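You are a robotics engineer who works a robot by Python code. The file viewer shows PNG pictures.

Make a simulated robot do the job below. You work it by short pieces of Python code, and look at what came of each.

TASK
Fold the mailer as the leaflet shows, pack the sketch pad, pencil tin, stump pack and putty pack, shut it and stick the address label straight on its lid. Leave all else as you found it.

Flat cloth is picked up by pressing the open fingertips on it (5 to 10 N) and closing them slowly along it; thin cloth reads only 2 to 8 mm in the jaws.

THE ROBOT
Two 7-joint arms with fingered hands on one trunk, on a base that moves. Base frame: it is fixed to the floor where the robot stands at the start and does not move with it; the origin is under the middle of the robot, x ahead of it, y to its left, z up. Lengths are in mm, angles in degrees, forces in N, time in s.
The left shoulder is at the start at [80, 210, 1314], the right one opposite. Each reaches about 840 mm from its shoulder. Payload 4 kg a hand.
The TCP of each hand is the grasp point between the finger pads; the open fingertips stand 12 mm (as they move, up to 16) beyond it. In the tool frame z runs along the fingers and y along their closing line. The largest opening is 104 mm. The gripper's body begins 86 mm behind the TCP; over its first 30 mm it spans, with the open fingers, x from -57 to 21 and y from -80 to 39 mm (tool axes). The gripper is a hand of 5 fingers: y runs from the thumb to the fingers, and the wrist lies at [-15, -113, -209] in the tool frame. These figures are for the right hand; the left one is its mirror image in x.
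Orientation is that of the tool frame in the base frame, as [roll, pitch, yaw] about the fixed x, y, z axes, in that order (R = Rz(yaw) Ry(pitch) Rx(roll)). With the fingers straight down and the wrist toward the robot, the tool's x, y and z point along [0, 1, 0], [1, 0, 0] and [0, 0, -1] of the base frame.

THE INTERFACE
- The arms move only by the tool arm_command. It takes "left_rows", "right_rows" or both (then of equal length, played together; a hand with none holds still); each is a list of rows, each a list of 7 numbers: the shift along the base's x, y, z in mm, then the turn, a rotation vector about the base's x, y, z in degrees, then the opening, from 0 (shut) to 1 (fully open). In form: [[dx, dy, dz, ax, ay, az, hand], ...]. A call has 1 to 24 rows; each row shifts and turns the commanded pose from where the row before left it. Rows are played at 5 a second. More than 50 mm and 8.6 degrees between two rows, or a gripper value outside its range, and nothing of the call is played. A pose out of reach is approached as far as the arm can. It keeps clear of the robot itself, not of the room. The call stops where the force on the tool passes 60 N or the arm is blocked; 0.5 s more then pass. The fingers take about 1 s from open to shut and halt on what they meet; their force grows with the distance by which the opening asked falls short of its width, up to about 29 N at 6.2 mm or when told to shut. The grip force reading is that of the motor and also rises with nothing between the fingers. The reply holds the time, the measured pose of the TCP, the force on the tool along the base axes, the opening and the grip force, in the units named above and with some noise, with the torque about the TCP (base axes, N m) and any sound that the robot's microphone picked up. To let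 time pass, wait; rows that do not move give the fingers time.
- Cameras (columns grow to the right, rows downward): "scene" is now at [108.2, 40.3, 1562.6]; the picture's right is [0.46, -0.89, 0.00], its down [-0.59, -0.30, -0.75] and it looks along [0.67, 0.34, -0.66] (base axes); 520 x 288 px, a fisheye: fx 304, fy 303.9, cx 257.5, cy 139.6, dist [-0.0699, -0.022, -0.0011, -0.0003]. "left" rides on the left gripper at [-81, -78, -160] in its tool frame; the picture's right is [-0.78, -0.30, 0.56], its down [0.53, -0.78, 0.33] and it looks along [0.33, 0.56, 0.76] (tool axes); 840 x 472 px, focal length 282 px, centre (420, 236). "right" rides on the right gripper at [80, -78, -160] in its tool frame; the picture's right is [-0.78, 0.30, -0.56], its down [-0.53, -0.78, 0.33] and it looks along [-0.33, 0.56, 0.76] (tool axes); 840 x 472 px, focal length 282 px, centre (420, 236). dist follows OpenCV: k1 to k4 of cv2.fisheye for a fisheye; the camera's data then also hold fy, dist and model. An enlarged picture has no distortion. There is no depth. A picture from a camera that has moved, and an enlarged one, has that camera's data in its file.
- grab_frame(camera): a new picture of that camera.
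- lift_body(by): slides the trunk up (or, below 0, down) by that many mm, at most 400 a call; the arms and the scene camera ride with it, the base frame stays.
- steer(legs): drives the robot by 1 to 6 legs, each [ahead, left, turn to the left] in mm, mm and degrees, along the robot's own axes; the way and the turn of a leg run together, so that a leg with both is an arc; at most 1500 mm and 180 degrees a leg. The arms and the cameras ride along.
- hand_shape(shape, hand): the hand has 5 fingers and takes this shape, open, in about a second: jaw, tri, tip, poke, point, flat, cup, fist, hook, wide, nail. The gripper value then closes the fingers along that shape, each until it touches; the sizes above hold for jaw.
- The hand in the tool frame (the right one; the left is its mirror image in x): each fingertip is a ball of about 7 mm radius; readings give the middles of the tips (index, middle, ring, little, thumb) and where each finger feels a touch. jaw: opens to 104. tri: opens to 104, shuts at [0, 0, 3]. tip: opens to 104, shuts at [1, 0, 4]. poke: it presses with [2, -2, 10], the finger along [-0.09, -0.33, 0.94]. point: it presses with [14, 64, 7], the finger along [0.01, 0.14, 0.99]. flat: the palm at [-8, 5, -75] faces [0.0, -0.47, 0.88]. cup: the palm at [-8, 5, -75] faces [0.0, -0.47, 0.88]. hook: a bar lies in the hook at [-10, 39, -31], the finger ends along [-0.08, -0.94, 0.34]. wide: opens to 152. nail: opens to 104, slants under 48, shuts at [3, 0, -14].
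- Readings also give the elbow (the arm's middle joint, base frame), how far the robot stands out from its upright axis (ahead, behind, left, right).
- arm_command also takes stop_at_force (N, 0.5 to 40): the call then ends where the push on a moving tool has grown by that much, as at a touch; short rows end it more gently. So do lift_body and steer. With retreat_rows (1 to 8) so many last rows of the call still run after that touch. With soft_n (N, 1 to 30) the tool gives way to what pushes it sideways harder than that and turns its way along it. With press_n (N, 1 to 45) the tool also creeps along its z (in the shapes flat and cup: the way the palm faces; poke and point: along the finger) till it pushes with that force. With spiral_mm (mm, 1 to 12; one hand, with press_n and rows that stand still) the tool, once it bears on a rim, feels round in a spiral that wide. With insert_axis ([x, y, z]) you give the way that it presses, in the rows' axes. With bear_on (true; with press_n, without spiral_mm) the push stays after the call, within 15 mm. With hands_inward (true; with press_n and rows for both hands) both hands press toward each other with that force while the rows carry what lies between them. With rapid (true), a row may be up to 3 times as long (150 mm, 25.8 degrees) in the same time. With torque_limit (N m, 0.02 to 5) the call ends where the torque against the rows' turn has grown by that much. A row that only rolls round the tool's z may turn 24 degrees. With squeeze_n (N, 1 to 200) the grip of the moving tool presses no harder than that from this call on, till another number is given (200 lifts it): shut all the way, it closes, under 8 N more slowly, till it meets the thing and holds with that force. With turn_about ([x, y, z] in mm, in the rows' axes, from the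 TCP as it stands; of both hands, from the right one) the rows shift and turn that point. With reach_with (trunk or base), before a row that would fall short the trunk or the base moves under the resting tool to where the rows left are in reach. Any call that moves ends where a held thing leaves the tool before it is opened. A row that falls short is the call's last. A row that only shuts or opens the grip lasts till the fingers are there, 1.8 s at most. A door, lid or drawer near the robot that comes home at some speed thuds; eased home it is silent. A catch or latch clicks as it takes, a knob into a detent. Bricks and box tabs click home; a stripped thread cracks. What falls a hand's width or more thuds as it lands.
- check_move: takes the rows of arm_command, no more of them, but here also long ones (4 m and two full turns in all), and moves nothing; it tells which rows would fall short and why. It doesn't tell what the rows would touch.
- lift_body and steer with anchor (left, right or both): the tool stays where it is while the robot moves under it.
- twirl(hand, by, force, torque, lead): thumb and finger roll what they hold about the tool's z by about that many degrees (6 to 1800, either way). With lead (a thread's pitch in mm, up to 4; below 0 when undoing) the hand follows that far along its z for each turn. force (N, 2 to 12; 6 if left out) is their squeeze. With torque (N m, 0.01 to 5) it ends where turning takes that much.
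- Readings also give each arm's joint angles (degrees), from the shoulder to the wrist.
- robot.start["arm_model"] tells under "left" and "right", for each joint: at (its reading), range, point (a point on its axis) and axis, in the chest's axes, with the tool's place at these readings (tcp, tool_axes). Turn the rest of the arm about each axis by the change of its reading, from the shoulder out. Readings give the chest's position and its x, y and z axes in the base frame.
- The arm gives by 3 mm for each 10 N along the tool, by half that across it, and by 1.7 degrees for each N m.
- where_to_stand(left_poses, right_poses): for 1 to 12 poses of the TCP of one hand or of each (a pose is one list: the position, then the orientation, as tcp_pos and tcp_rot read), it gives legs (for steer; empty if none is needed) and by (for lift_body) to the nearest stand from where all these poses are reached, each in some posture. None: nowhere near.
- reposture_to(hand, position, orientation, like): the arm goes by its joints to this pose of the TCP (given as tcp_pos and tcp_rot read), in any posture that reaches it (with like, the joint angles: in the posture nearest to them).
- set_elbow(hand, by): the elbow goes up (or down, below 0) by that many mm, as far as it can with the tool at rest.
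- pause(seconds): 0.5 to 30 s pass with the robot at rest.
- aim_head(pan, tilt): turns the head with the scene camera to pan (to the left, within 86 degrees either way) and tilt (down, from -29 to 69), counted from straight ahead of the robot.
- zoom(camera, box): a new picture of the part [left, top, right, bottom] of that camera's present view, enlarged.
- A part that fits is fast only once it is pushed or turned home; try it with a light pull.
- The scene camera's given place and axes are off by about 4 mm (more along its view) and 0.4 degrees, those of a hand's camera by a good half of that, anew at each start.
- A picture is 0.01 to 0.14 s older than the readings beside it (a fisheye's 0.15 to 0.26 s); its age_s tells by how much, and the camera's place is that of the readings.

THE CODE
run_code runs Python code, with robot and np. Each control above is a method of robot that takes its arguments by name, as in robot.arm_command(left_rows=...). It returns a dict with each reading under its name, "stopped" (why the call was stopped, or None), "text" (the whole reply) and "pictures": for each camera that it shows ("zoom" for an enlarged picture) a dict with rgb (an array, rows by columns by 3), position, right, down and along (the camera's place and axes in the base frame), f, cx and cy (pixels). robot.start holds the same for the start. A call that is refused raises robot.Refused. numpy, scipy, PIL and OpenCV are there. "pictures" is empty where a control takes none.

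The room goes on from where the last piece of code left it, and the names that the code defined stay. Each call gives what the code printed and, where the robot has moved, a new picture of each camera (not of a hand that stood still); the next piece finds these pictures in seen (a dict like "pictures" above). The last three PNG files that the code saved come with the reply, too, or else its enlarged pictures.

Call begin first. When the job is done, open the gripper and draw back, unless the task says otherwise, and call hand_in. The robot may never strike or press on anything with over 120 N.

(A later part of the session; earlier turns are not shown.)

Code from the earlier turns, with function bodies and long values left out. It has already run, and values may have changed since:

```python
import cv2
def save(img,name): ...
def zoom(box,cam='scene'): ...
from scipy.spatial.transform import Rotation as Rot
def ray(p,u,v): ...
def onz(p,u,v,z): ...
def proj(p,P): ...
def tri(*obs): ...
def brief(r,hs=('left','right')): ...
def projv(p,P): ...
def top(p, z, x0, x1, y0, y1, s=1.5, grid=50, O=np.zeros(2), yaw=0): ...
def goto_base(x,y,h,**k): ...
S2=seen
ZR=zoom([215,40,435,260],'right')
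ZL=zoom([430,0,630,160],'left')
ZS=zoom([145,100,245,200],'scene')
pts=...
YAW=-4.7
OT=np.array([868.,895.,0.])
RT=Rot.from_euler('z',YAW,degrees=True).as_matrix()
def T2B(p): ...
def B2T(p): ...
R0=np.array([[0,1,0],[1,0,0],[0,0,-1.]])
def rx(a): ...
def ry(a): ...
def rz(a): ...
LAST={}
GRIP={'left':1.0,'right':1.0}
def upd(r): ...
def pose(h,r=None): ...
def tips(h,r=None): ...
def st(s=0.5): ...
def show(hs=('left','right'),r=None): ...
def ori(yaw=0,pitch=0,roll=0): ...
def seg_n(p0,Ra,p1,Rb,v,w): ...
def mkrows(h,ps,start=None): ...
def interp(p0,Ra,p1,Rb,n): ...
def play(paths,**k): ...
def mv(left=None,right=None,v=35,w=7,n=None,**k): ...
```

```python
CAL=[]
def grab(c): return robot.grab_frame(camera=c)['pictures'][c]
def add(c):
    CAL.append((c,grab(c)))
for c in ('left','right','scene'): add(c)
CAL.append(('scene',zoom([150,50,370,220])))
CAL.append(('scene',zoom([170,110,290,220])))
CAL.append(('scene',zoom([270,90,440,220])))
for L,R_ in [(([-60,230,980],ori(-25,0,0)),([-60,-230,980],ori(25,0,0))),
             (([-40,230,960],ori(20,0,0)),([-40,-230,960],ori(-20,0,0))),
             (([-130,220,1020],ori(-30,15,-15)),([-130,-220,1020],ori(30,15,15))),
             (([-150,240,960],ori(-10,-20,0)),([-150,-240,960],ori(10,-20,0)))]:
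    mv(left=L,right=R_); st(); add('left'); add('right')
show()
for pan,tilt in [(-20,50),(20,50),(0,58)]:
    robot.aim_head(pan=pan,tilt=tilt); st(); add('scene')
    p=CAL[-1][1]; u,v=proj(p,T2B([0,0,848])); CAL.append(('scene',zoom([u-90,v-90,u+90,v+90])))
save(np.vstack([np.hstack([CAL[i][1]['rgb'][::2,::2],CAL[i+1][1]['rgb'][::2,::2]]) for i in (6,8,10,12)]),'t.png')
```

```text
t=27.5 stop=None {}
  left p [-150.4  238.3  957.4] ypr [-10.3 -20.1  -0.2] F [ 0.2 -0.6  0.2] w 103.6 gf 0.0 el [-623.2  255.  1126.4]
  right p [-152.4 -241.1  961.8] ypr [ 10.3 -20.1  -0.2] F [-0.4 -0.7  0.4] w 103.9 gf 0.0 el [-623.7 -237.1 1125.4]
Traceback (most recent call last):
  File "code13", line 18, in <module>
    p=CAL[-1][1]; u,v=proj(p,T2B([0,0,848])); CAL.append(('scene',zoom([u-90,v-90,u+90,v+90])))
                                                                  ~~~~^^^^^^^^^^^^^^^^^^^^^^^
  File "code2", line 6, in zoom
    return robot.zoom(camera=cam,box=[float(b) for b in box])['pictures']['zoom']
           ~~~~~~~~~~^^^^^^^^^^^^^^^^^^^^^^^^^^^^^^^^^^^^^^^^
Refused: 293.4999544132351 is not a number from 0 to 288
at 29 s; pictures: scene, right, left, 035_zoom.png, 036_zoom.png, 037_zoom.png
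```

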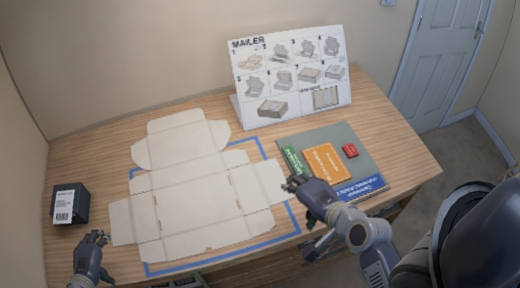

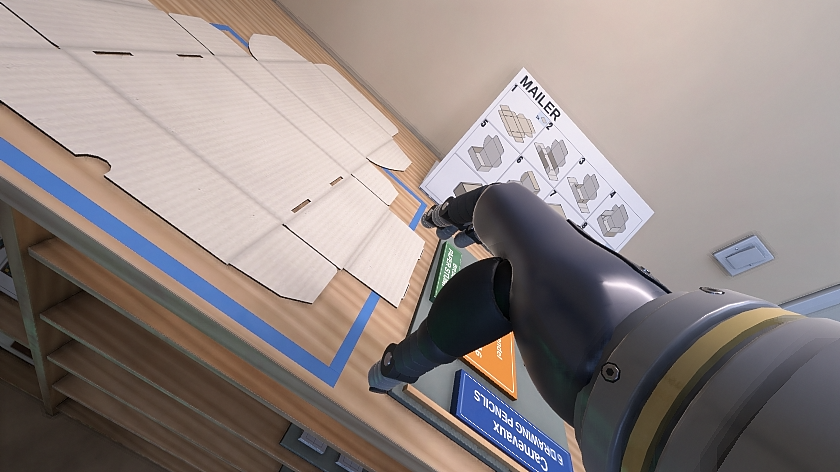

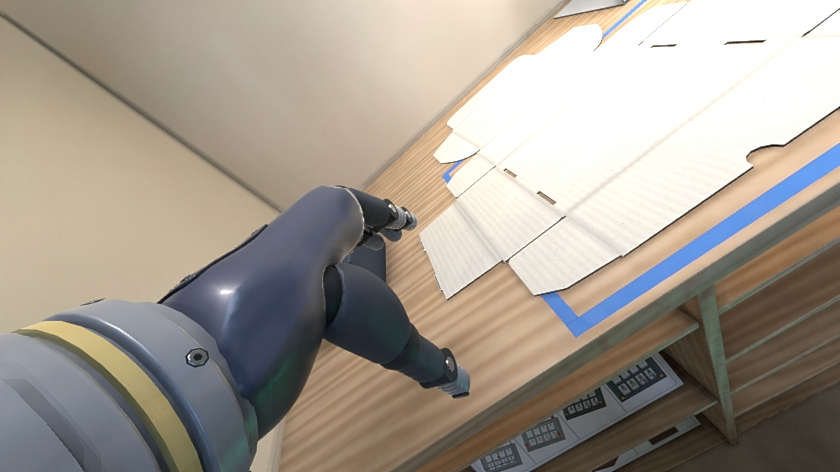

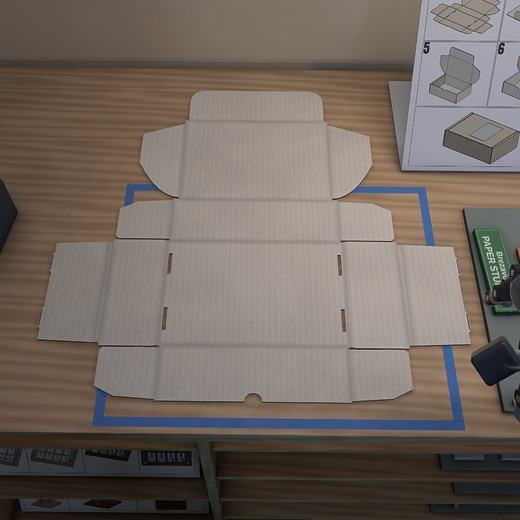

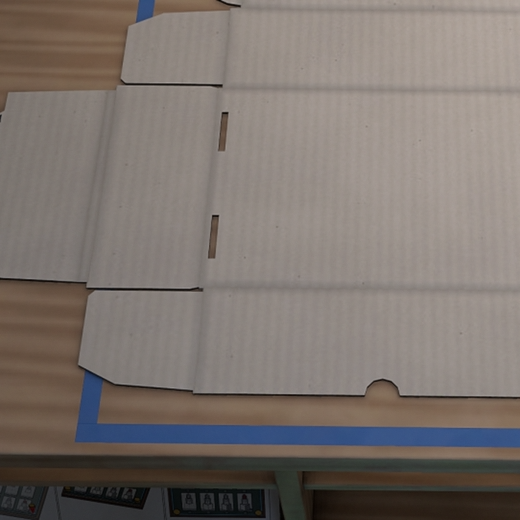

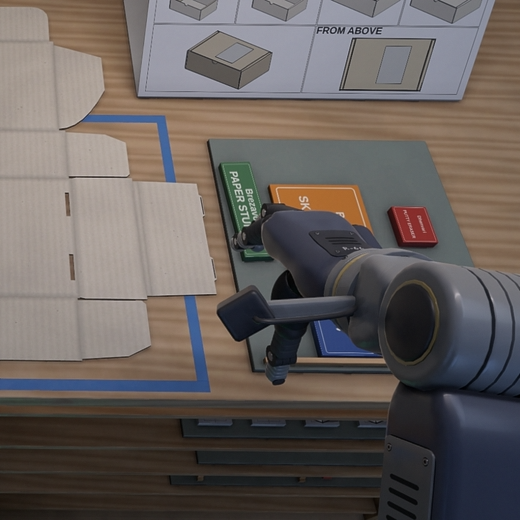

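```python
def zat(P,half=60,cam='scene',p=None):
    p=p or grab(cam); u,v=proj(p,T2B(P)); H,W=p['rgb'].shape[:2]
    half=min(half,H/2-1); u=np.clip(u,half,W-half); v=np.clip(v,half,H-half)
    return zoom([u-half,v-half,u+half,v+half],cam)
CAL.append(('scene',zat([0,0,848],90)))
for pan,tilt in [(20,50),(0,58)]:
    robot.aim_head(pan=pan,tilt=tilt); st(); add('scene'); CAL.append(('scene',zat([0,0,848],90)))
ref=CAL[3][1]
uvs=[(92,426),(466,430),(125,184),(426,187),(164,318),(343,320),(170,263),(339,264),(253,395),(38,339),(470,344),(57,243),(453,248),(95,384),(413,390),(157,346),(351,348),(170,239),(340,241),(179,199),(331,200),(143,133),(370,136),(118,208),(391,210),(98,344),(411,347),(112,241),(397,244),(188,123),(326,125),(154,400),(353,403)]
LM=np.array([onz(ref,u,v,848) for u,v in uvs])
def patch(p,c,half,s=2):
    im=top(p,848,c[0]-half,c[0]+half,c[1]-half,c[1]+half,s=s,grid=0)
    valid=(im.sum(-1)>0).mean()
    g=cv2.GaussianBlur(im.astype(np.float32),(0,0),1.2)
    return g,valid
OBS=[]
for i,(c,p) in enumerate(CAL):
    n=0
    for j,X in enumerate(LM):
        t,_=patch(ref,X,18); g,val=patch(p,X,38)
        if val<0.97: continue
        m=cv2.matchTemplate(g,t,cv2.TM_CCOEFF_NORMED); _,mx,_,loc=cv2.minMaxLoc(m)
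        if mx<0.75 or min(loc)==0 or max(loc)>=m.shape[0]-1: continue
        x,y=loc; dx=0.5*(m[y,x-1]-m[y,x+1])/(m[y,x-1]-2*m[y,x]+m[y,x+1]); dy=0.5*(m[y-1,x]-m[y+1,x])/(m[y-1,x]-2*m[y,x]+m[y+1,x])
        Xp=X+np.array([20-(y+dy)/2,20-(x+dx)/2,0])
        OBS.append((i,j,(Xp-p['position'])/np.linalg.norm(Xp-p['position']))); n+=1
    print(i,c,n,end='; ')
from scipy.optimize import least_squares
def axes(p): return np.array([p['right'],p['down'],p['along']]).T
def camframe(c,p): return axes(p)
cams=['scene','left','right']
# zoomed pictures have other axes: use the parent picture's axes as mount frame
PAR={}
lastfull={}
for i,(c,p) in enumerate(CAL):
    if c!='scene' or p.get('model')=='fisheye': lastfull[c]=axes(p)
    PAR[i]=lastfull[c]
def res(x):
    out=[];L=x[18:].reshape(-1,3)
    for i,j,d in OBS:
        c,p=CAL[i];k=cams.index(c)*6;A=PAR[i]
        o=p['position']+A@x[k:k+3]; dd=Rot.from_rotvec(A@np.radians(x[k+3:k+6])).apply(d)
        q=L[j]-o; out.append(np.cross(dd,q)/ (1.0 if c!='scene' else 1.2))
    pri=np.concatenate([x[0:3]/4,x[3:6]/0.4,x[6:9]/2.5,x[9:12]/0.25,x[12:15]/2.5,x[15:18]/0.25])
    return np.concatenate([np.concatenate(out),pri*1.5,(L-LM).ravel()/100])
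sol=least_squares(res,np.concatenate([np.zeros(18),LM.ravel()]),loss='soft_l1',f_scale=1.5,max_nfev=25)
np.set_printoptions(precision=2); print(sol.x[:18].reshape(3,6), np.median(np.abs(sol.fun[:len(OBS)*3])));np.set_printoptions(precision=1)
for uv,X,j in zip(uvs,sol.x[18:].reshape(-1,3),range(99)): print(uv,B2T(X),sum(o[1]==j for o in OBS))
```

```text
0 left 17; 1 right 16; 2 scene 31; 3 scene 33; 4 scene 10; 5 scene 16; 6 left 19; 7 right 16; 8 left 11; 9 right 11; 10 left 22; 11 right 21; 12 left 22; 13 right 21; 14 scene 29; 15 scene 29; 16 scene 27; 17 scene 28; 18 scene 30; 19 scene 28; [[ 4.11 -3.11 11.22 -0.08  0.34  0.14]
 [ 1.65  0.47 -1.85  0.13  0.07  0.07]
 [ 1.42  3.07 -3.26  0.2   0.16 -0.18]] 0.3830950436143136
(92, 426) [-178.5  180.1  846.6] 12
(466, 430) [-182.7 -257.1  847. ] 8
(125, 184) [184.7 179.1 849.1] 14
(426, 187) [ 177.3 -259.7  852.2] 11
(164, 318) [-37.9 105.6 851.2] 16
(343, 320) [ -40.5 -123.2  851.6] 16
(170, 263) [ 45.6 103.5 851.3] 17
(339, 264) [  44.4 -123.9  851.9] 16
(253, 395) [-141.5   -8.   850.6] 15
(38, 339) [-67.6 261.4 850.9] 8
(470, 344) [ -83.4 -273.1  869.5] 3
(57, 243) [ 78.  260.8 851.7] 11
(453, 248) [  70.3 -281.4  852.8] 10
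(95, 384) [-127.3  182.7  849.4] 13
(413, 390) [-134.7 -200.6  850.5] 13
(157, 346) [-76.9 111.6 850.4] 15
(351, 348) [ -79.6 -130.4  851.3] 13
(170, 239) [ 85.3 106.  850.9] 15
(340, 241) [  81.9 -128.2  851.6] 12
(179, 199) [155.8  98.1 850.7] 16
(331, 200) [ 153.9 -120.3  851.2] 16
(143, 133) [282.9 161.1 852.1] 14
(370, 136) [ 277.  -187.8  852.5] 15
(118, 208) [138.5 183.8 851.7] 13
(391, 210) [ 135.  -204.3  852.6] 12
(98, 344) [-74.3 185.6 850.4] 15
(411, 347) [ -78.  -205.5  851. ] 15
(112, 241) [ 80.9 185.5 852.1] 13
(397, 244) [  76.4 -205.7  852.9] 13
(188, 123) [304.5  93.  852. ] 14
(326, 125) [ 299.6 -121.6  852.8] 15
(154, 400) [-147.7  109.6  850.2] 14
(353, 403) [-151.1 -127.4  850.5] 14
at 33 s; pictures: scene, 059_zoom.png, 064_zoom.png, 069_zoom.png
```

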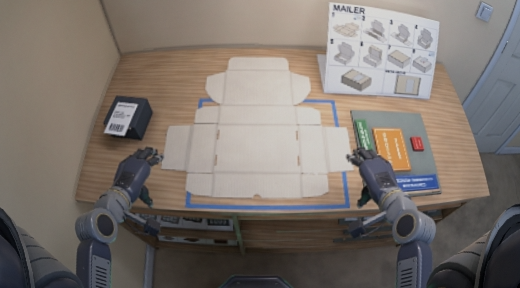

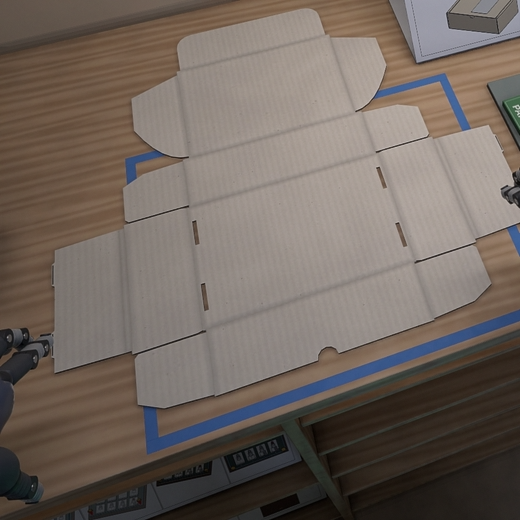

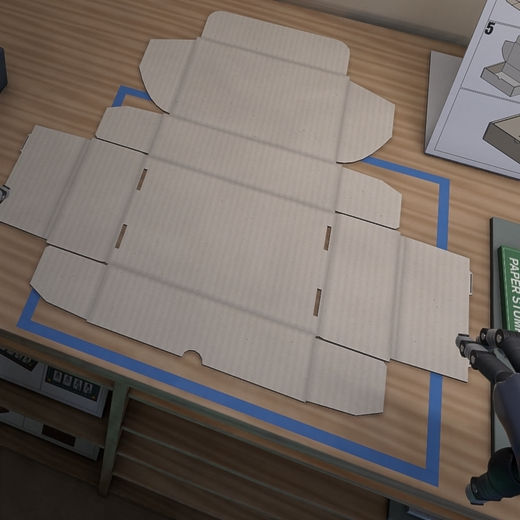

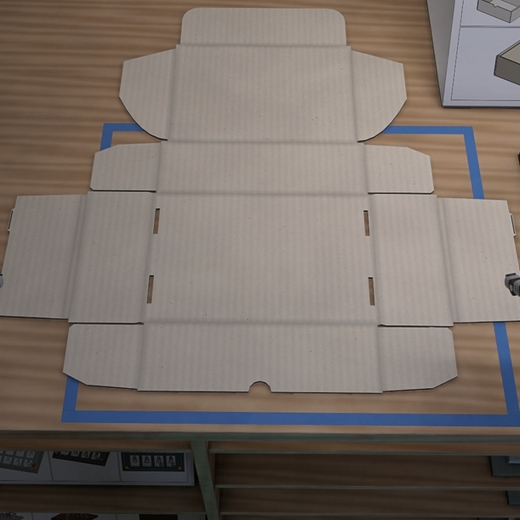

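```python
CE={c:sol.x[6*k:6*k+6].copy() for k,c in enumerate(cams)}
def fix(c,p,A=None):
    if p.get('fixed'): return p
    A=axes(p) if A is None else A
    q=dict(p); e=CE[c]; dR=Rot.from_rotvec(A@np.radians(e[3:]))
    q['position']=np.array(p['position'])+A@e[:3]
    for k in ('right','down','along'): q[k]=dR.apply(np.array(p[k],float))
    q['fixed']=True; q['A']=A
    return q
def grab(c): return fix(c,robot.grab_frame(camera=c)['pictures'][c])
def zbox(box,cam='scene',p=None):
    p=p or grab(cam); return fix(cam,zoom(box,cam),p['A'])
def zat(P,half=60,cam='scene',p=None):
    p=p or grab(cam); u,v=proj(p,T2B(P)); H,W=p['rgb'].shape[:2]
    half=min(half,H/2-1); u=np.clip(u,half,W-half); v=np.clip(v,half,H-half)
    return zbox([u-half,v-half,u+half,v+half],cam,p)
OT=T2B([2.7,-9.8,0]); YAW=-5.4; RT=Rot.from_euler('z',YAW,degrees=True).as_matrix()
ZT=848.
def topT(p,z,x0,x1,y0,y1,s=2,grid=20): return top(p,z,x0,x1,y0,y1,s=s,grid=grid,O=OT[:2],yaw=YAW)
def onT(p,u,v,z): return B2T(onz(p,u,v,z))
def triT(*o):
    X,e=tri(*o); return B2T(X),e
Z=fix('scene',CAL[3][1],PAR[3])
save(topT(Z,851,-200,400,-300,300,s=1.8,grid=20),'t.png')
```

```text
at 33 s; pictures: t.png
```

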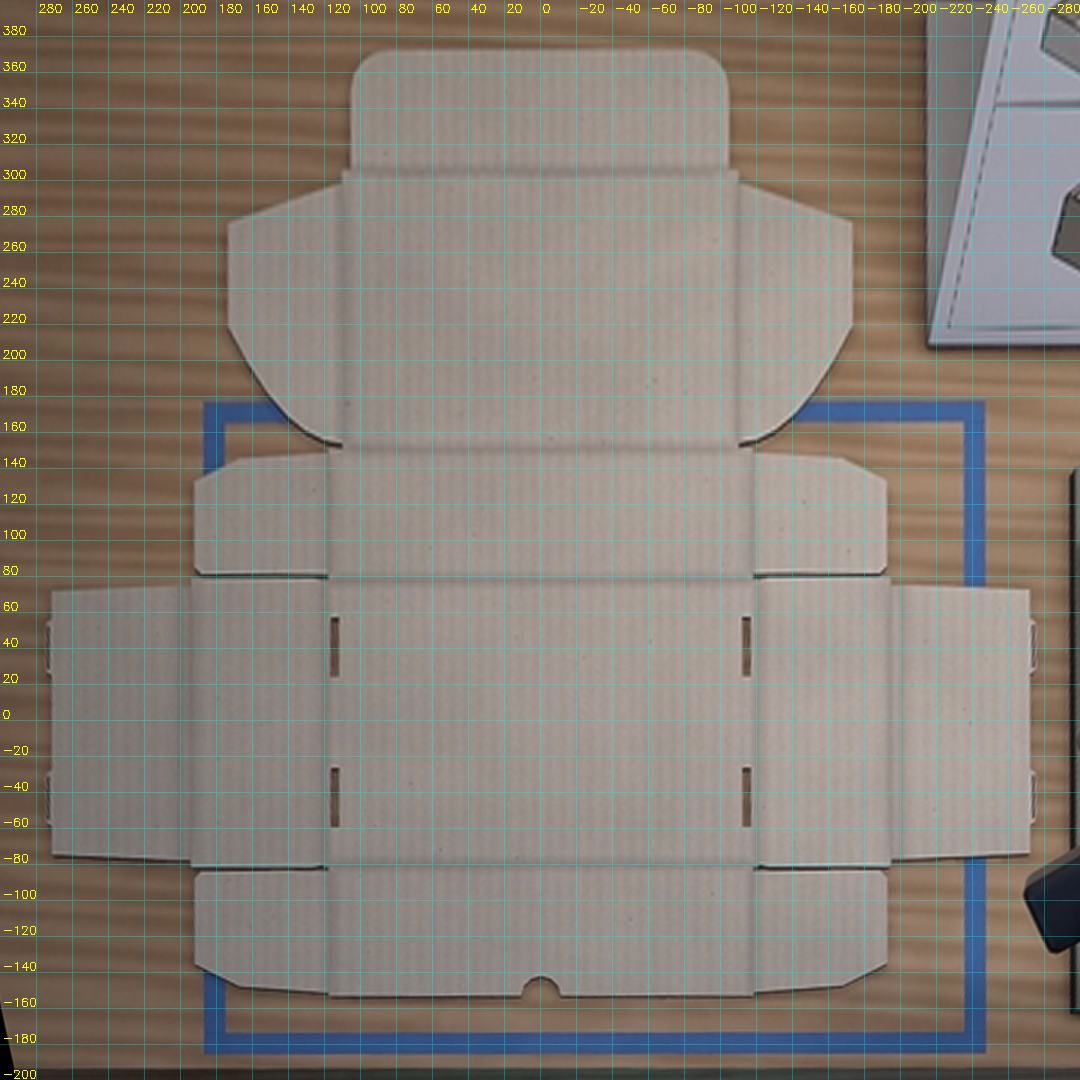

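```python
mv(left=([-60,230,930],ori(-30,0,0)),right=([-60,-60,1000],ori(0,0,0)))
ims=[]
def shape(h,s):
    r=upd(robot.hand_shape(shape=s,hand=h)); GRIP[h]=1.0; return r
def grip(h,g,**k):
    GRIP[h]=g
    return upd(robot.arm_command(**{h+'_rows':[[0,0,0,0,0,0,float(g)]]},**k))
def view(cam,P,size,p=None):
    # zoom of a given size in mm about a point
    p=p or grab(cam); d=np.linalg.norm(T2B(P)-p['position'])
    return zat(P,size/2*p['f']/d,cam,p)
print(B2T(grab('left')['position']),proj(grab('left'),T2B([-60,-60,1030])))
for s,g in [('nail',0.45),('nail',0.0),('point',1),('poke',1),('flat',1),('hook',1),('tip',0.3),('tip',0),('jaw',0.3),('jaw',0)]:
    if LAST['right_shape']!=s: shape('right',s)
    if g<1: grip('right',g)
    st(); print(s,g,LAST['right_gripper_width'],LAST['right_fingertips'])
    z=view('scene',[-60,-60,1040],240); ims.append(cv2.resize(z['rgb'],(360,360)))
save(np.vstack([np.hstack(ims[:5]),np.hstack(ims[5:])]),'t.png')
```

```text
[-169.3  198.5 1087. ] [ 665.9 -389.8]
nail 0.45 46.9 [[0.4, 31.3, -14.1], [-9.4, -3.6, -47.1], [-25.6, -6.9, -56.6], [-36.1, -7.8, -62.9], [1.1, -31.5, -13.2]]
nail 0.0 0.0 [[5.0, 3.8, -14.0], [-9.2, -3.9, -52.1], [-25.3, -8.4, -60.3], [-36.2, -8.4, -65.8], [3.4, -7.4, -16.0]]
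point 1 95.8 [[13.9, 62.3, -0.8], [-8.1, -7.1, -57.9], [-24.0, -9.5, -62.6], [-37.3, -9.2, -66.9], [17.8, 31.1, -26.9]]
poke 1 0.2 [[2.9, 1.3, 2.6], [-8.7, -4.0, -46.9], [-25.2, -7.2, -55.8], [-38.2, -8.1, -61.7], [6.1, -3.2, -41.0]]
flat 1 0.2 [[11.7, 94.1, -21.8], [-10.1, 105.9, -19.9], [-32.3, 96.8, -23.9], [-54.7, 76.5, -35.5], [41.5, 56.7, -49.0]]
hook 1 39.7 [[7.9, 33.3, -16.7], [-10.2, 36.2, -10.2], [-27.9, 32.1, -16.0], [-46.9, 20.3, -29.8], [49.1, 48.1, -40.7]]
tip 0.3 30.1 [[0.5, 23.0, 4.0], [-8.6, -4.7, -47.3], [-25.0, -6.7, -56.0], [-36.2, -7.8, -61.4], [-0.4, -23.9, 2.6]]
tip 0 0.1 [[4.2, -10.7, -2.9], [-8.7, -3.4, -53.4], [-24.1, -6.7, -61.0], [-35.6, -6.8, -65.9], [-5.6, 6.5, -1.6]]
jaw 0.3 30.1 [[6.3, 23.4, 4.4], [-11.2, 23.4, 3.0], [-27.5, 21.9, 0.0], [-42.6, 25.1, -11.8], [-0.4, -23.4, 3.5]]
jaw 0 0.0 [[6.0, 3.7, 3.9], [-12.1, 1.0, 3.1], [-26.7, 3.2, -0.3], [-43.1, 5.2, -12.5], [-2.5, -0.2, 0.3]]
at 60 s; pictures: scene, right, left, t.png
```

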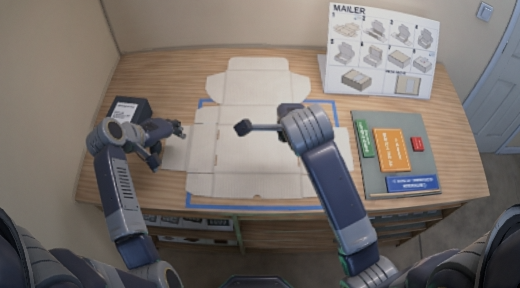

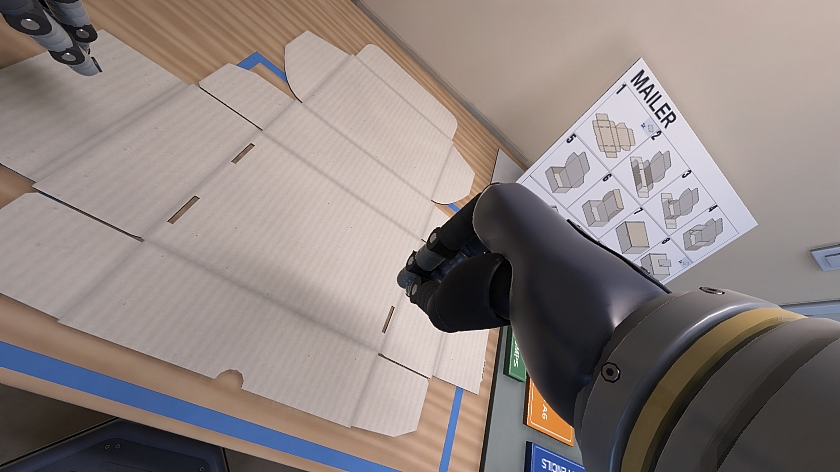

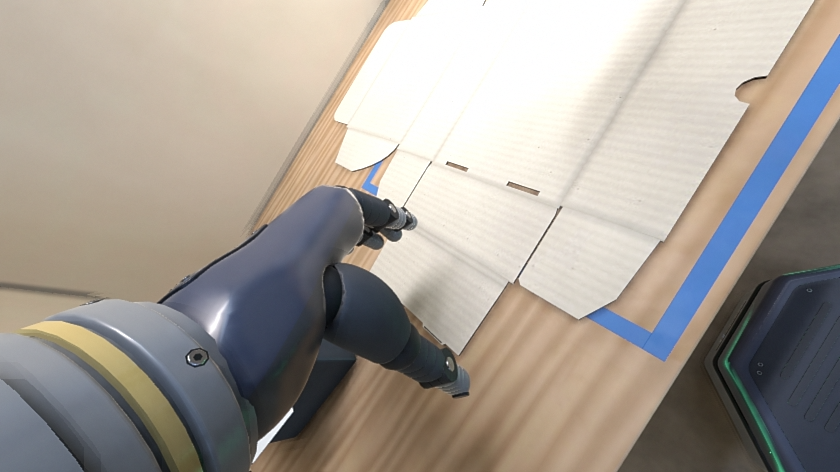

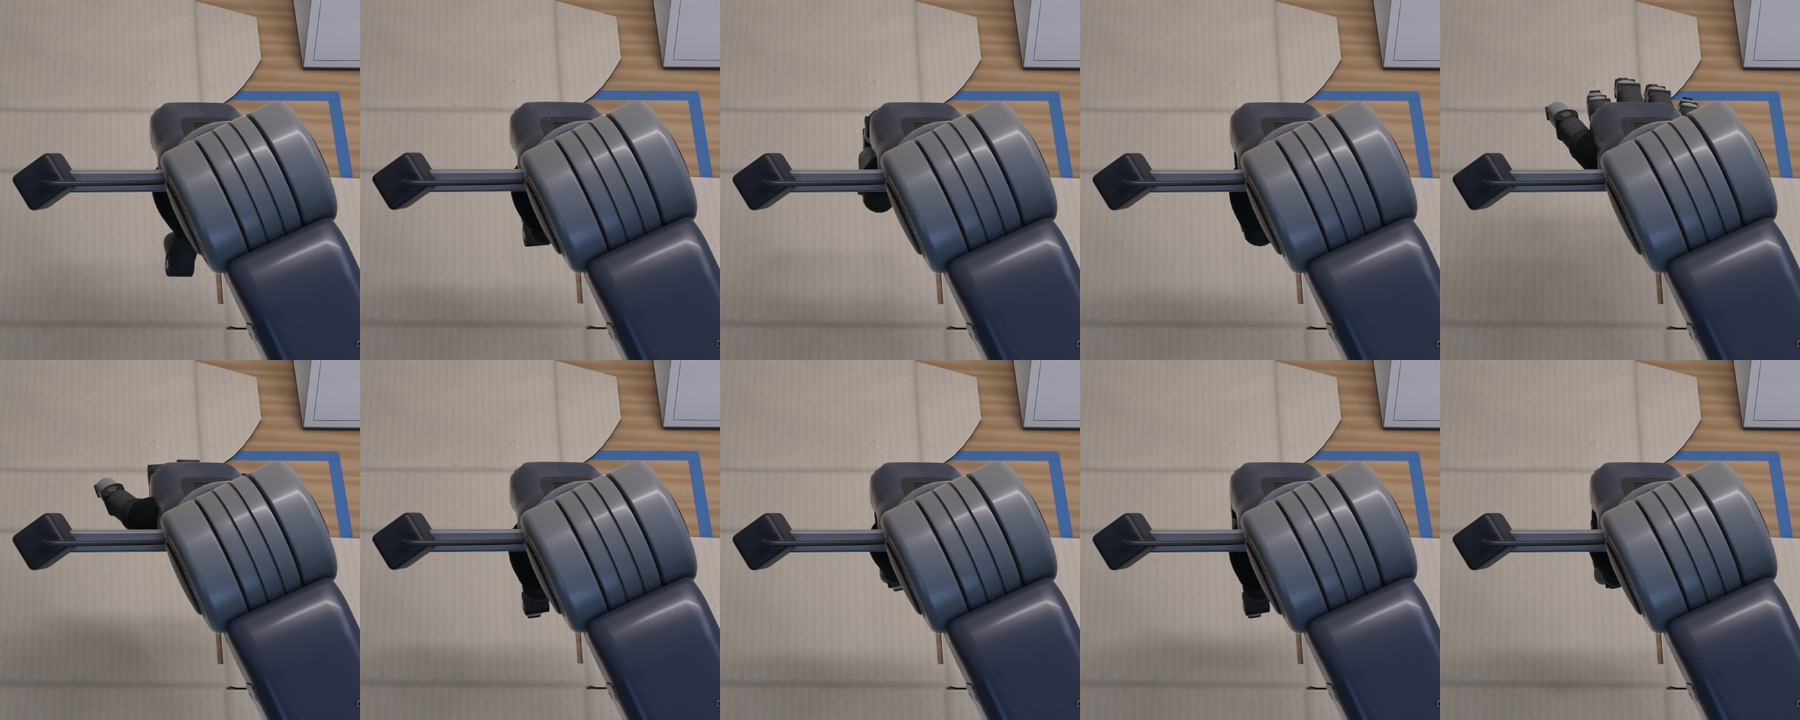

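```python
mv(left=([-130,300,1000],ori(0,0,0)))
mv(right=([-120,-40,1100],ori(0,0,0)))
mv(right=([-120,-20,1100],ori(0,-25,0)@Rot.from_euler('y',0).as_matrix()))
Rs=ry(-30)@ori(0,0,90)
mv(right=([-120,-20,1120],Rs)); st(); show(); print(LAST['right_joint angles'])
def plane(p,O,ex,ey,a0,a1,b0,b1,s=2,grid=20):
    # image right = ex, down = ey (T frame), origin O
    A,B=np.meshgrid(np.arange(a0,a1,1/s),np.arange(b0,b1,1/s))
    P=np.array(O,float)+A[...,None]*np.array(ex,float)+B[...,None]*np.array(ey,float)
    u,v=projv(p,OT+P@RT.T)
    im=cv2.remap(np.ascontiguousarray(p['rgb']),np.nan_to_num(u,nan=-9).astype(np.float32),np.nan_to_num(v,nan=-9).astype(np.float32),cv2.INTER_CUBIC)
    im=(255*(im/255.)**0.7).astype(np.uint8)
    ov=im.copy()
    for a in np.arange(np.ceil(a0/grid)*grid,a1,grid):
        r=int(round((a-a0)*s)); cv2.line(ov,(r,0),(r,im.shape[0]),(0,255,255),1)
        for q in (ov,im): cv2.putText(q,str(int(a)),(r+1,10),0,0.35,(255,255,0),1)
    for b in np.arange(np.ceil(b0/grid)*grid,b1,grid):
        r=int(round((b-b0)*s)); cv2.line(ov,(0,r),(im.shape[1],r),(0,255,255),1)
        for q in (ov,im): cv2.putText(q,str(int(b)),(1,r-2),0,0.35,(255,255,0),1)
    return cv2.addWeighted(im,0.75,ov,0.25,0)
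ims=[]
for s,g in [('jaw',0.0),('jaw',0.3),('jaw',1),('nail',1),('nail',0.45),('nail',0.1),('point',1),('poke',1),('flat',1),('hook',1)]:
    if LAST['right_shape']!=s: shape('right',s)
    grip('right',g)
    st(); p,R=pose('right')
    z=view('scene',p+R@np.array([0,10,-50]),240); ims.append(plane(z,p,R[:,1],R[:,2],-100,120,-150,30,s=2))
save(np.vstack([np.hstack(ims[:3]),np.hstack(ims[3:6])]),'t.png');save(np.vstack([np.hstack(ims[6:8]),np.hstack(ims[8:])]),'t2.png')
```

```text
t=67.5 stop=None {}
  left p [-131.3  298.3  999.9] ypr [ 0.1  0.  -0.2] F [-0.3 -0.6 -0.3] w 103.6 gf 0.0 el [-491.4  204.7 1072.8]
  right p [-118.5  -19.7 1118.3] ypr [  0.1 -29.9  90. ] F [ 0.8 -0.9 -0.4] w 0.0 gf 29.4 el [-510.7 -217.1 1078.7]
[-16.4, -6.2, 19.8, 86.7, 116.5, -64.8, -44.2]
at 94 s; pictures: scene, right, left, t.png, t2.png
```

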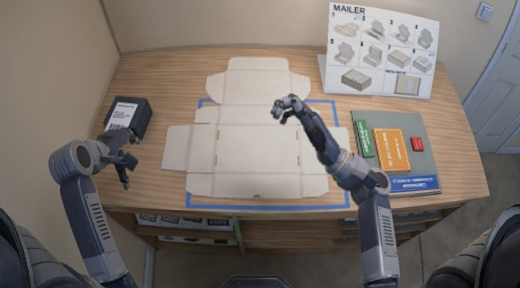

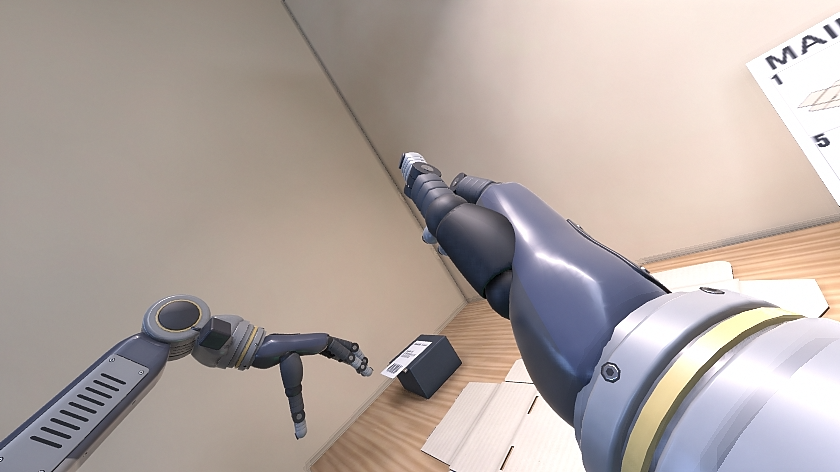

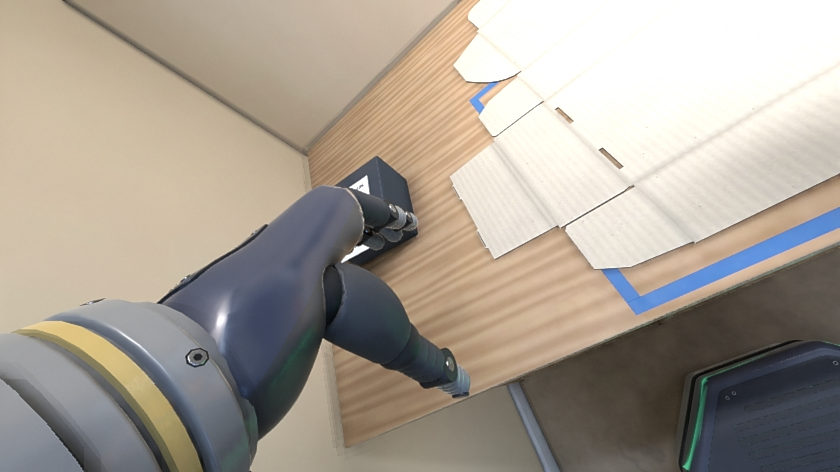

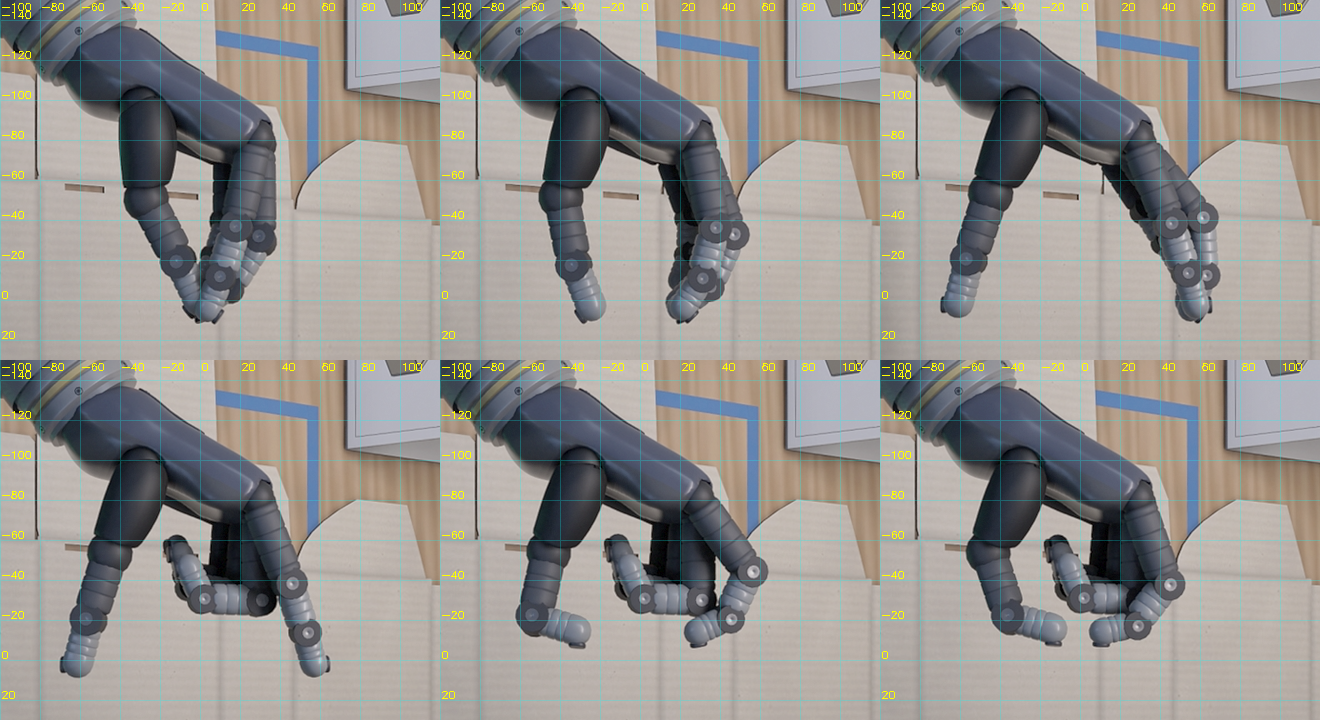

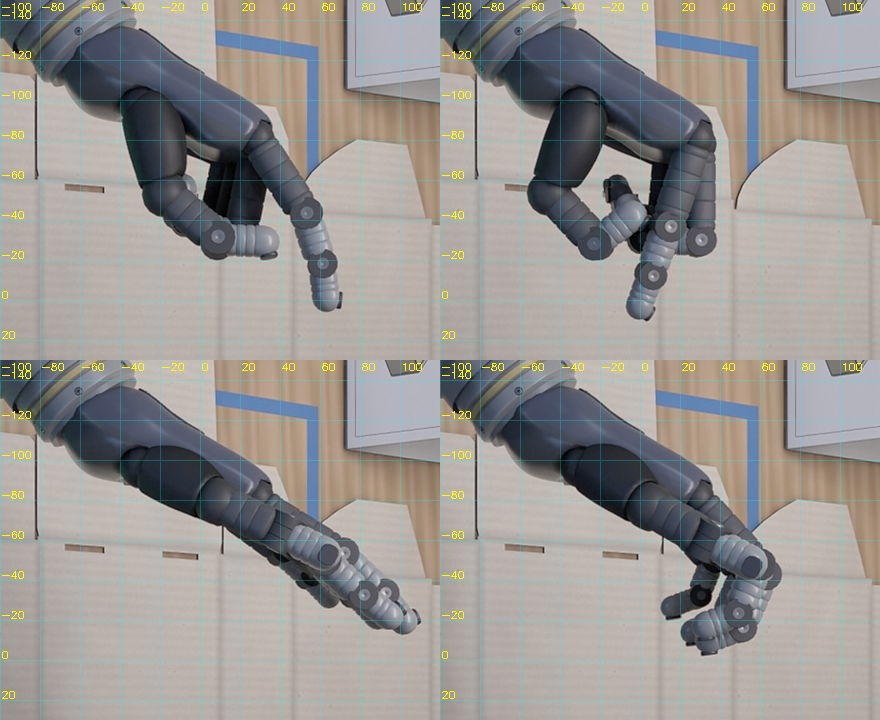

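```python
shape('right','nail'); grip('right',0.3); st(); p,R=pose('right')
print(LAST['right_fingertips'])
z=view('scene',p+R@np.array([0,0,-15]),110); save(plane(z,p,R[:,1],R[:,2],-55,55,-45,10,s=8,grid=5),'t.png')
z=view('right',p+R@np.array([0,0,-15]),70); save((255*(z['rgb']/255.)**0.7).astype(np.uint8),'t2.png')
```

```text
[[2.3, 21.9, -14.2], [-9.3, -4.2, -47.1], [-23.9, -7.4, -56.6], [-37.3, -9.4, -61.7], [1.8, -23.6, -15.8]]
at 97 s; pictures: scene, right, t.png, t2.png
```

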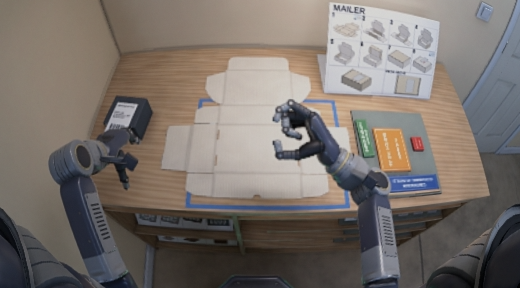

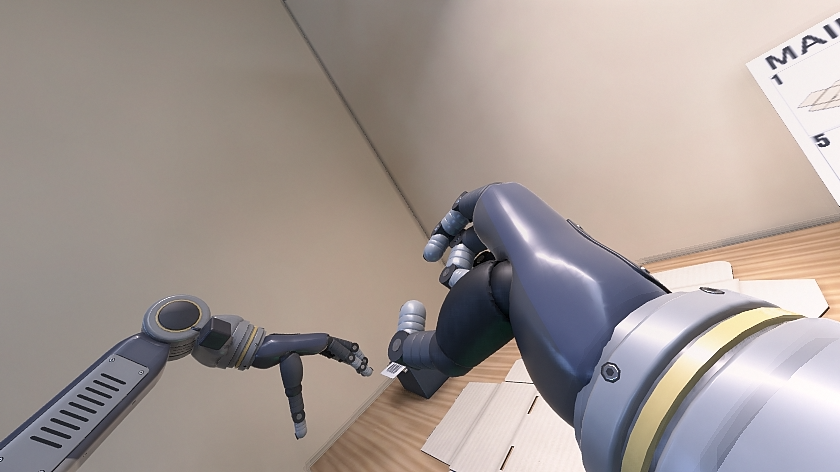

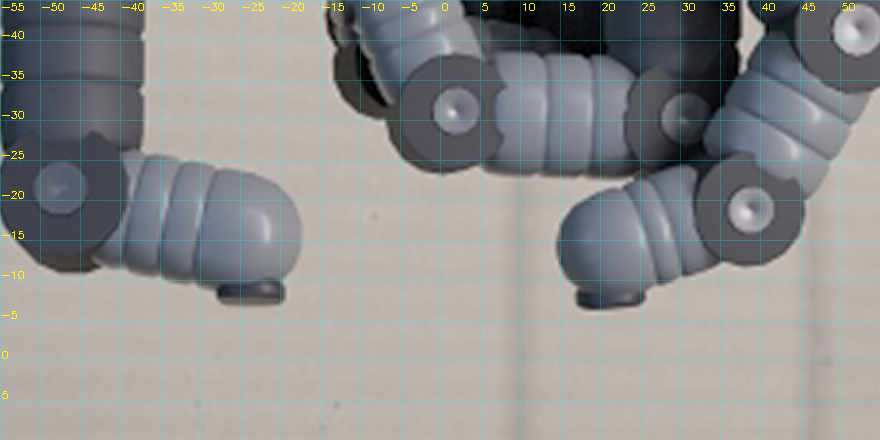

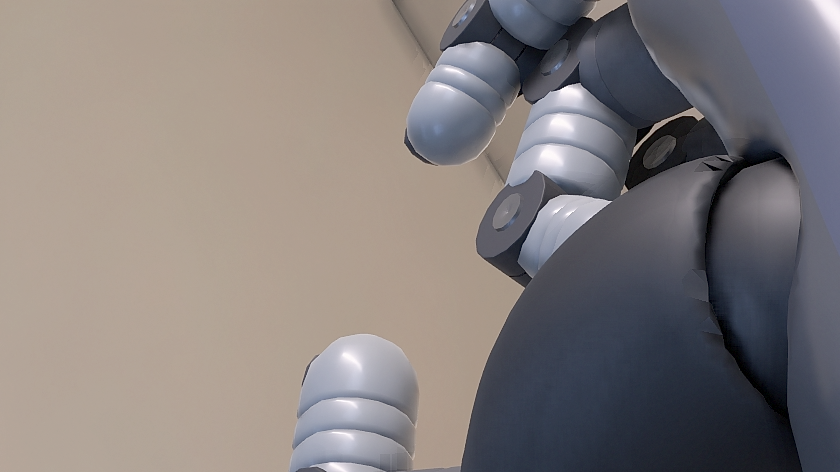

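```python
mv(right=([-140,-120,1050],ori(0,0,0)))
mv(left=([0,50,960],ori(-55,0,0),0.6))
mv(left=([0,50,875],ori(-55,0,0)))
r=mv(left=([0,50,855],None),v=3,stop_at_force=3)
show(); print(tips('left'))
print(r['text'])
```

```text
STOP: stopped in row 5 (left hand): the force on the tool changed by as much as was asked; the commanded pose now lies on the row's line, as far along as the tool got
t=105.7 stop=stopped in row 5 (left hand): the force on the tool changed by as much as was asked; the commanded pose now lies on the row's line, as far along as the tool got {}
  left p [  0.9  48.5 865.6] ypr [-55.1  -0.1  -0.1] F [-0.9 -0.5 -0.6] w 63.5 gf 0.0 el [-354.4  141.5 1102.5]
  right p [-140.7 -119.  1050.4] ypr [ 0.2  0.3 -0. ] F [0.2 0.1 0.7] w 31.1 gf 0.0 el [-474.3 -213.5 1071.2]
[[ 17.8  13.9 862. ]
 [ 31.6  23.5 860.9]
 [ 45.2  31.6 865.9]
 [ 55.3  42.5 876.7]
 [-20.9  80.1 863. ]]
clock: 105.7
left_tcp_pos: [875.3, 933.2, 865.6]
left_tcp_rot: [179.9, 0.1, 29.5]
left_force: [-0.9, -0.4, -0.6]
left_torque: [0.01, 0.01, -0.01]
left_gripper_width: 63.5
left_gripper_force: 0.0
left_shape: jaw
left_fingertips: [[-5.9, 38.0, 3.7], [10.9, 38.1, 4.7], [26.7, 39.2, -0.3], [41.2, 36.1, -11.1], [0.3, -38.4, 2.5]]
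left_joint angles: [-28.3, 28.9, 34.1, 56.2, 18.4, -62.6, -67.0]
left_elbow: [530.4, 1059.2, 1102.5]
right_tcp_pos: [718.6, 779.8, 1050.4]
right_tcp_rot: [-179.7, 0.0, 84.8]
right_force: [0.2, 0.1, 0.7]
right_torque: [-0.05, 0.0, -0.03]
right_gripper_width: 31.1
right_gripper_force: 0.0
right_shape: nail
right_fingertips: [[2.3, 21.9, -14.2], [-9.3, -4.2, -47.1], [-23.9, -7.4, -56.6], [-37.3, -9.4, -61.7], [2.6, -23.8, -14.7]]
right_joint angles: [-33.7, 0.4, 14.6, 124.6, -11.7, -89.8, 16.1]
right_elbow: [377.6, 717.1, 1071.2]
left joints allow a turn about the tool's z of: [50.0, -140.0]
trunk travel left (down, up): [-748.0, 92.0]
robot x, y, heading: [333.4, 937.1, -4.4]
stands out: [610.0, 270.0, 297.0, 300.0]
chest position: [333.1, 936.2, 1373.4]
chest axes: [[0.9969, -0.0787, -0.0022], [0.0787, 0.9969, 0.0002], [0.0021, -0.0004, 1.0]]
head pan, tilt: [0.0, 58.0]
stopped in row 5 (left hand): the force on the tool changed by as much as was asked; the commanded pose now lies on the row's line, as far along as the tool got
at 106 s; pictures: scene, right, left
```

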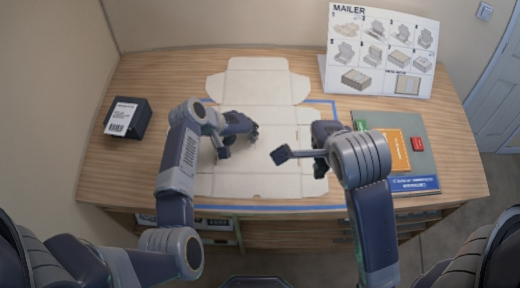

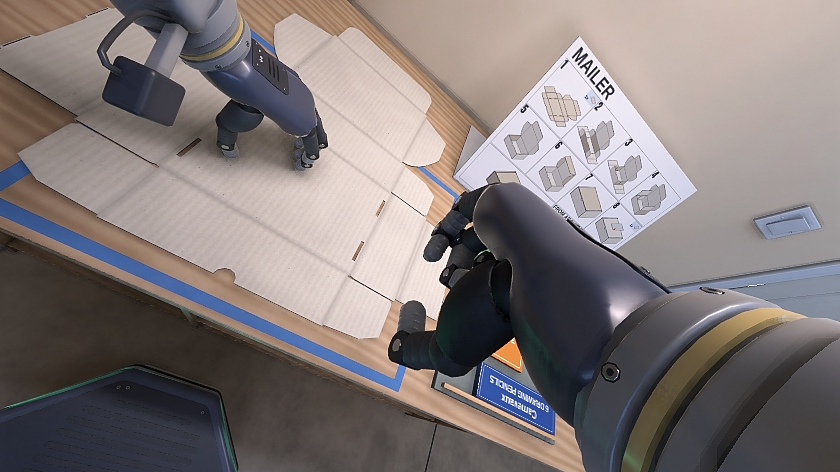

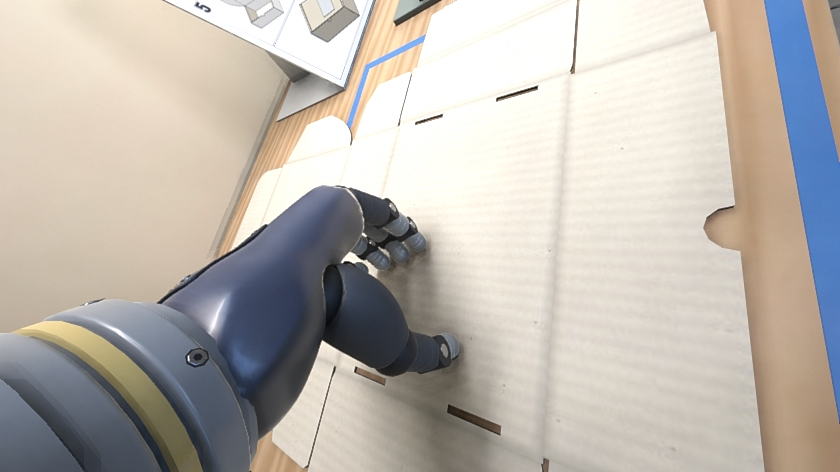

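```python
def press(h,n,rows=2,**k):
    return upd(robot.arm_command(**{h+'_rows':[[0,0,0,0,0,0,float(GRIP[h])]]*rows},press_n=n,**k))
r=press('left',12,bear_on=True); show(['left']); print(tips('left'))
Rn=ori(0,-8,0)
print(Rn@np.array([0,-24,-7]),Rn@np.array([0,22,-7]))
mv(right=([-140,-70,900],Rn))
mv(right=([-140,-70,860],Rn)); 
r=mv(right=([-140,-70,838],None),v=2,stop_at_force=2)
st(); show(); print(tips('right'))
z=view('right',[-155,-70,850],120)
```

```text
t=106.6 stop=None {'left_touch': [[-9.5, 41.1, 12.7], [8.7, 36.8, 12.7], None, None, [-3.8, -45.3, 10.6]]}
  left p [  0.3  49.  865.6] ypr [-55.1  -0.5   0.1] F [-1.5 -0.  11.6] w 62.8 gf 0.1 el [-354.4  141.2 1101.3]
[[ 17.2  14.5 862.2]
 [ 31.1  24.  861.3]
 [ 44.6  32.2 866.3]
 [ 56.2  41.8 877.5]
 [-22.6  81.5 862.6]]
[-24.7   0.    3.6] [20.8  0.  10. ]
STOP: stopped in row 9 (right hand): the force on the tool changed by as much as was asked; the commanded pose now lies on the row's line, as far along as the tool got
t=112.7 stop=None {'left_touch': [[-10.1, 39.2, 11.2], [6.9, 35.9, 11.9], None, None, [-4.4, -40.3, 10.9]], 'right_touch': [None, None, None, None, [-2.2, -25.9, -6.5]]}
  left p [  0.6  48.5 863.5] ypr [-54.9  -0.3   0.2] F [ 0.  -0.2 12.3] w 57.9 gf 0.4 el [-350.   139.5 1102.7]
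  right p [-139.5  -70.2  845.8] ypr [ 0.3 -7.9 -0.1] F [ 0.1 -0.4  0.3] w 31.2 gf 0.0 el [-521.3 -260.4 1083.7]
[[-119.8  -67.7  862.9]
 [-150.1  -79.4  891.9]
 [-154.5  -94.   900.9]
 [-157.1 -107.4  905.7]
 [-164.6  -68.2  857.6]]
at 113 s; pictures: scene, right, left, 188_zoom.png
```

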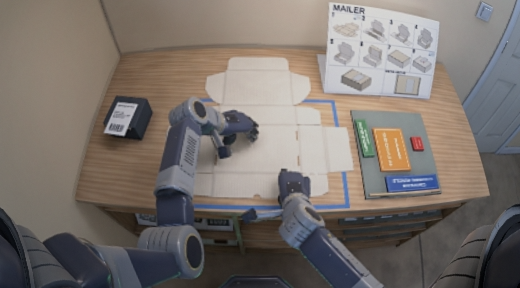

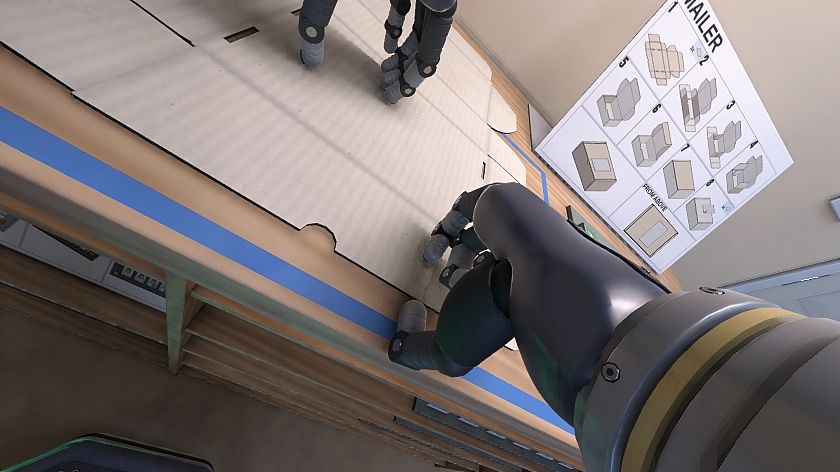

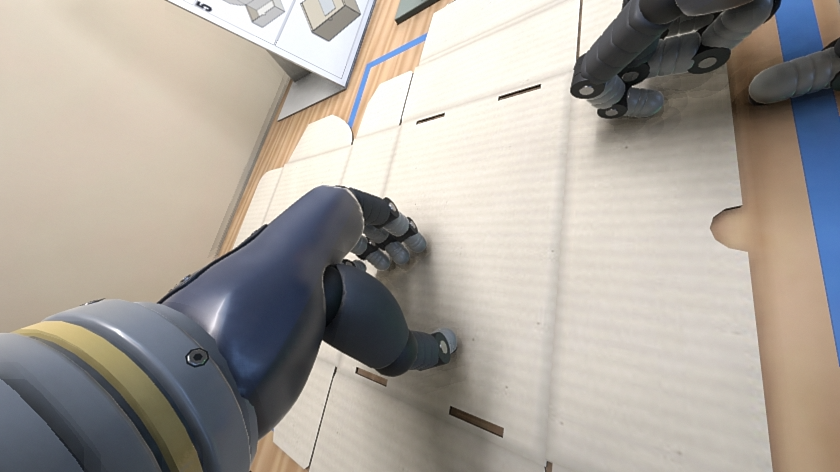

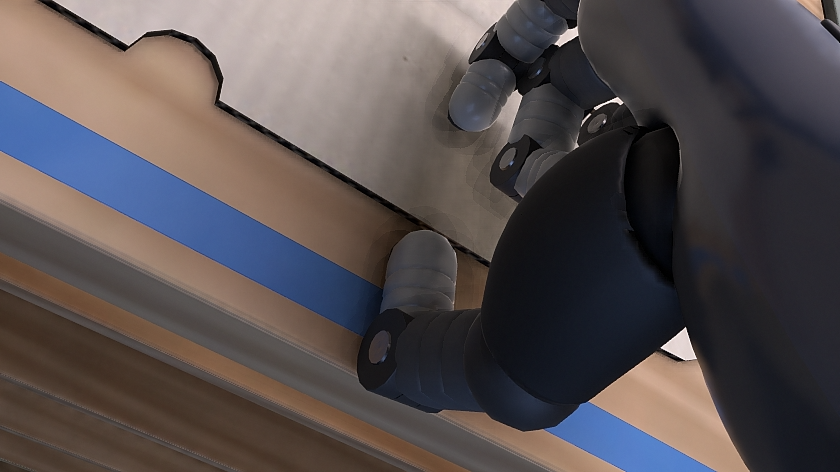

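```python
def step(h,d,rot=(0,0,0),n=1,g=None,**k):
    if g is not None: GRIP[h]=g
    row=[*map(float,RT@np.array(d,float)/n),*map(float,RT@np.array(rot,float)/n),float(GRIP[h])]
    return upd(robot.arm_command(**{h+'_rows':[row]*n},**k))
def line(h):
    p,R=pose(h); t=LAST.get(h+'_touch')
    print(h[0],p,'F',RT.T@np.array(LAST[h+'_force']),'w',LAST[h+'_gripper_width'],'touch',None if t is None else [None if q is None else np.round(p+R@np.array(q),1).tolist() for q in t],LAST['stopped'] or '',snd())
def snd():
    return [l for l in LAST['text'].split('\n') if any(w in l.lower() for w in ('sound','click','thud','heard','crack','micro'))] or ''
def upd(r):
    for k in ('left_touch','right_touch'): LAST.pop(k,None)
    LAST.update({k:v for k,v in r.items() if k!='pictures'})
    s=snd()
    if s: print('SOUND',s)
    return r
step('right',[0,0,-0.7]); line('right')
for i in range(5):
    step('right',[2.5,0,0]); line('right')
z=view('right',[-155,-60,850],100)
```

```text
r [-140.2  -69.4  846.5] F [-0.1  1.   1.6] w 31.3 touch [None, None, None, None, [-166.0, -72.3, 850.0]]  
r [-139.4  -68.8  846.2] F [-0.4  0.5  2.8] w 31.8 touch [None, None, None, None, [-165.5, -70.4, 849.4]]  
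r [-136.4  -68.9  846.1] F [-0.5 -0.3  3.2] w 31.8 touch [None, None, None, None, [-164.5, -71.3, 849.1]]  
r [-133.6  -69.5  845. ] F [-1.5 -0.9  1.4] w 31.3 touch [None, None, None, None, [-159.0, -71.8, 849.1]]  
r [-132.9  -69.2  847.8] F [-4.2 -0.5  2.6] w 31.8 touch [None, None, None, None, [-154.5, -69.9, 851.7]]  
r [-131.1  -70.2  846.7] F [-4.3  0.5  1.7] w 31.9 touch [None, None, None, None, [-153.3, -72.0, 851.1]]
at 116 s; pictures: scene, right, 197_zoom.png
```

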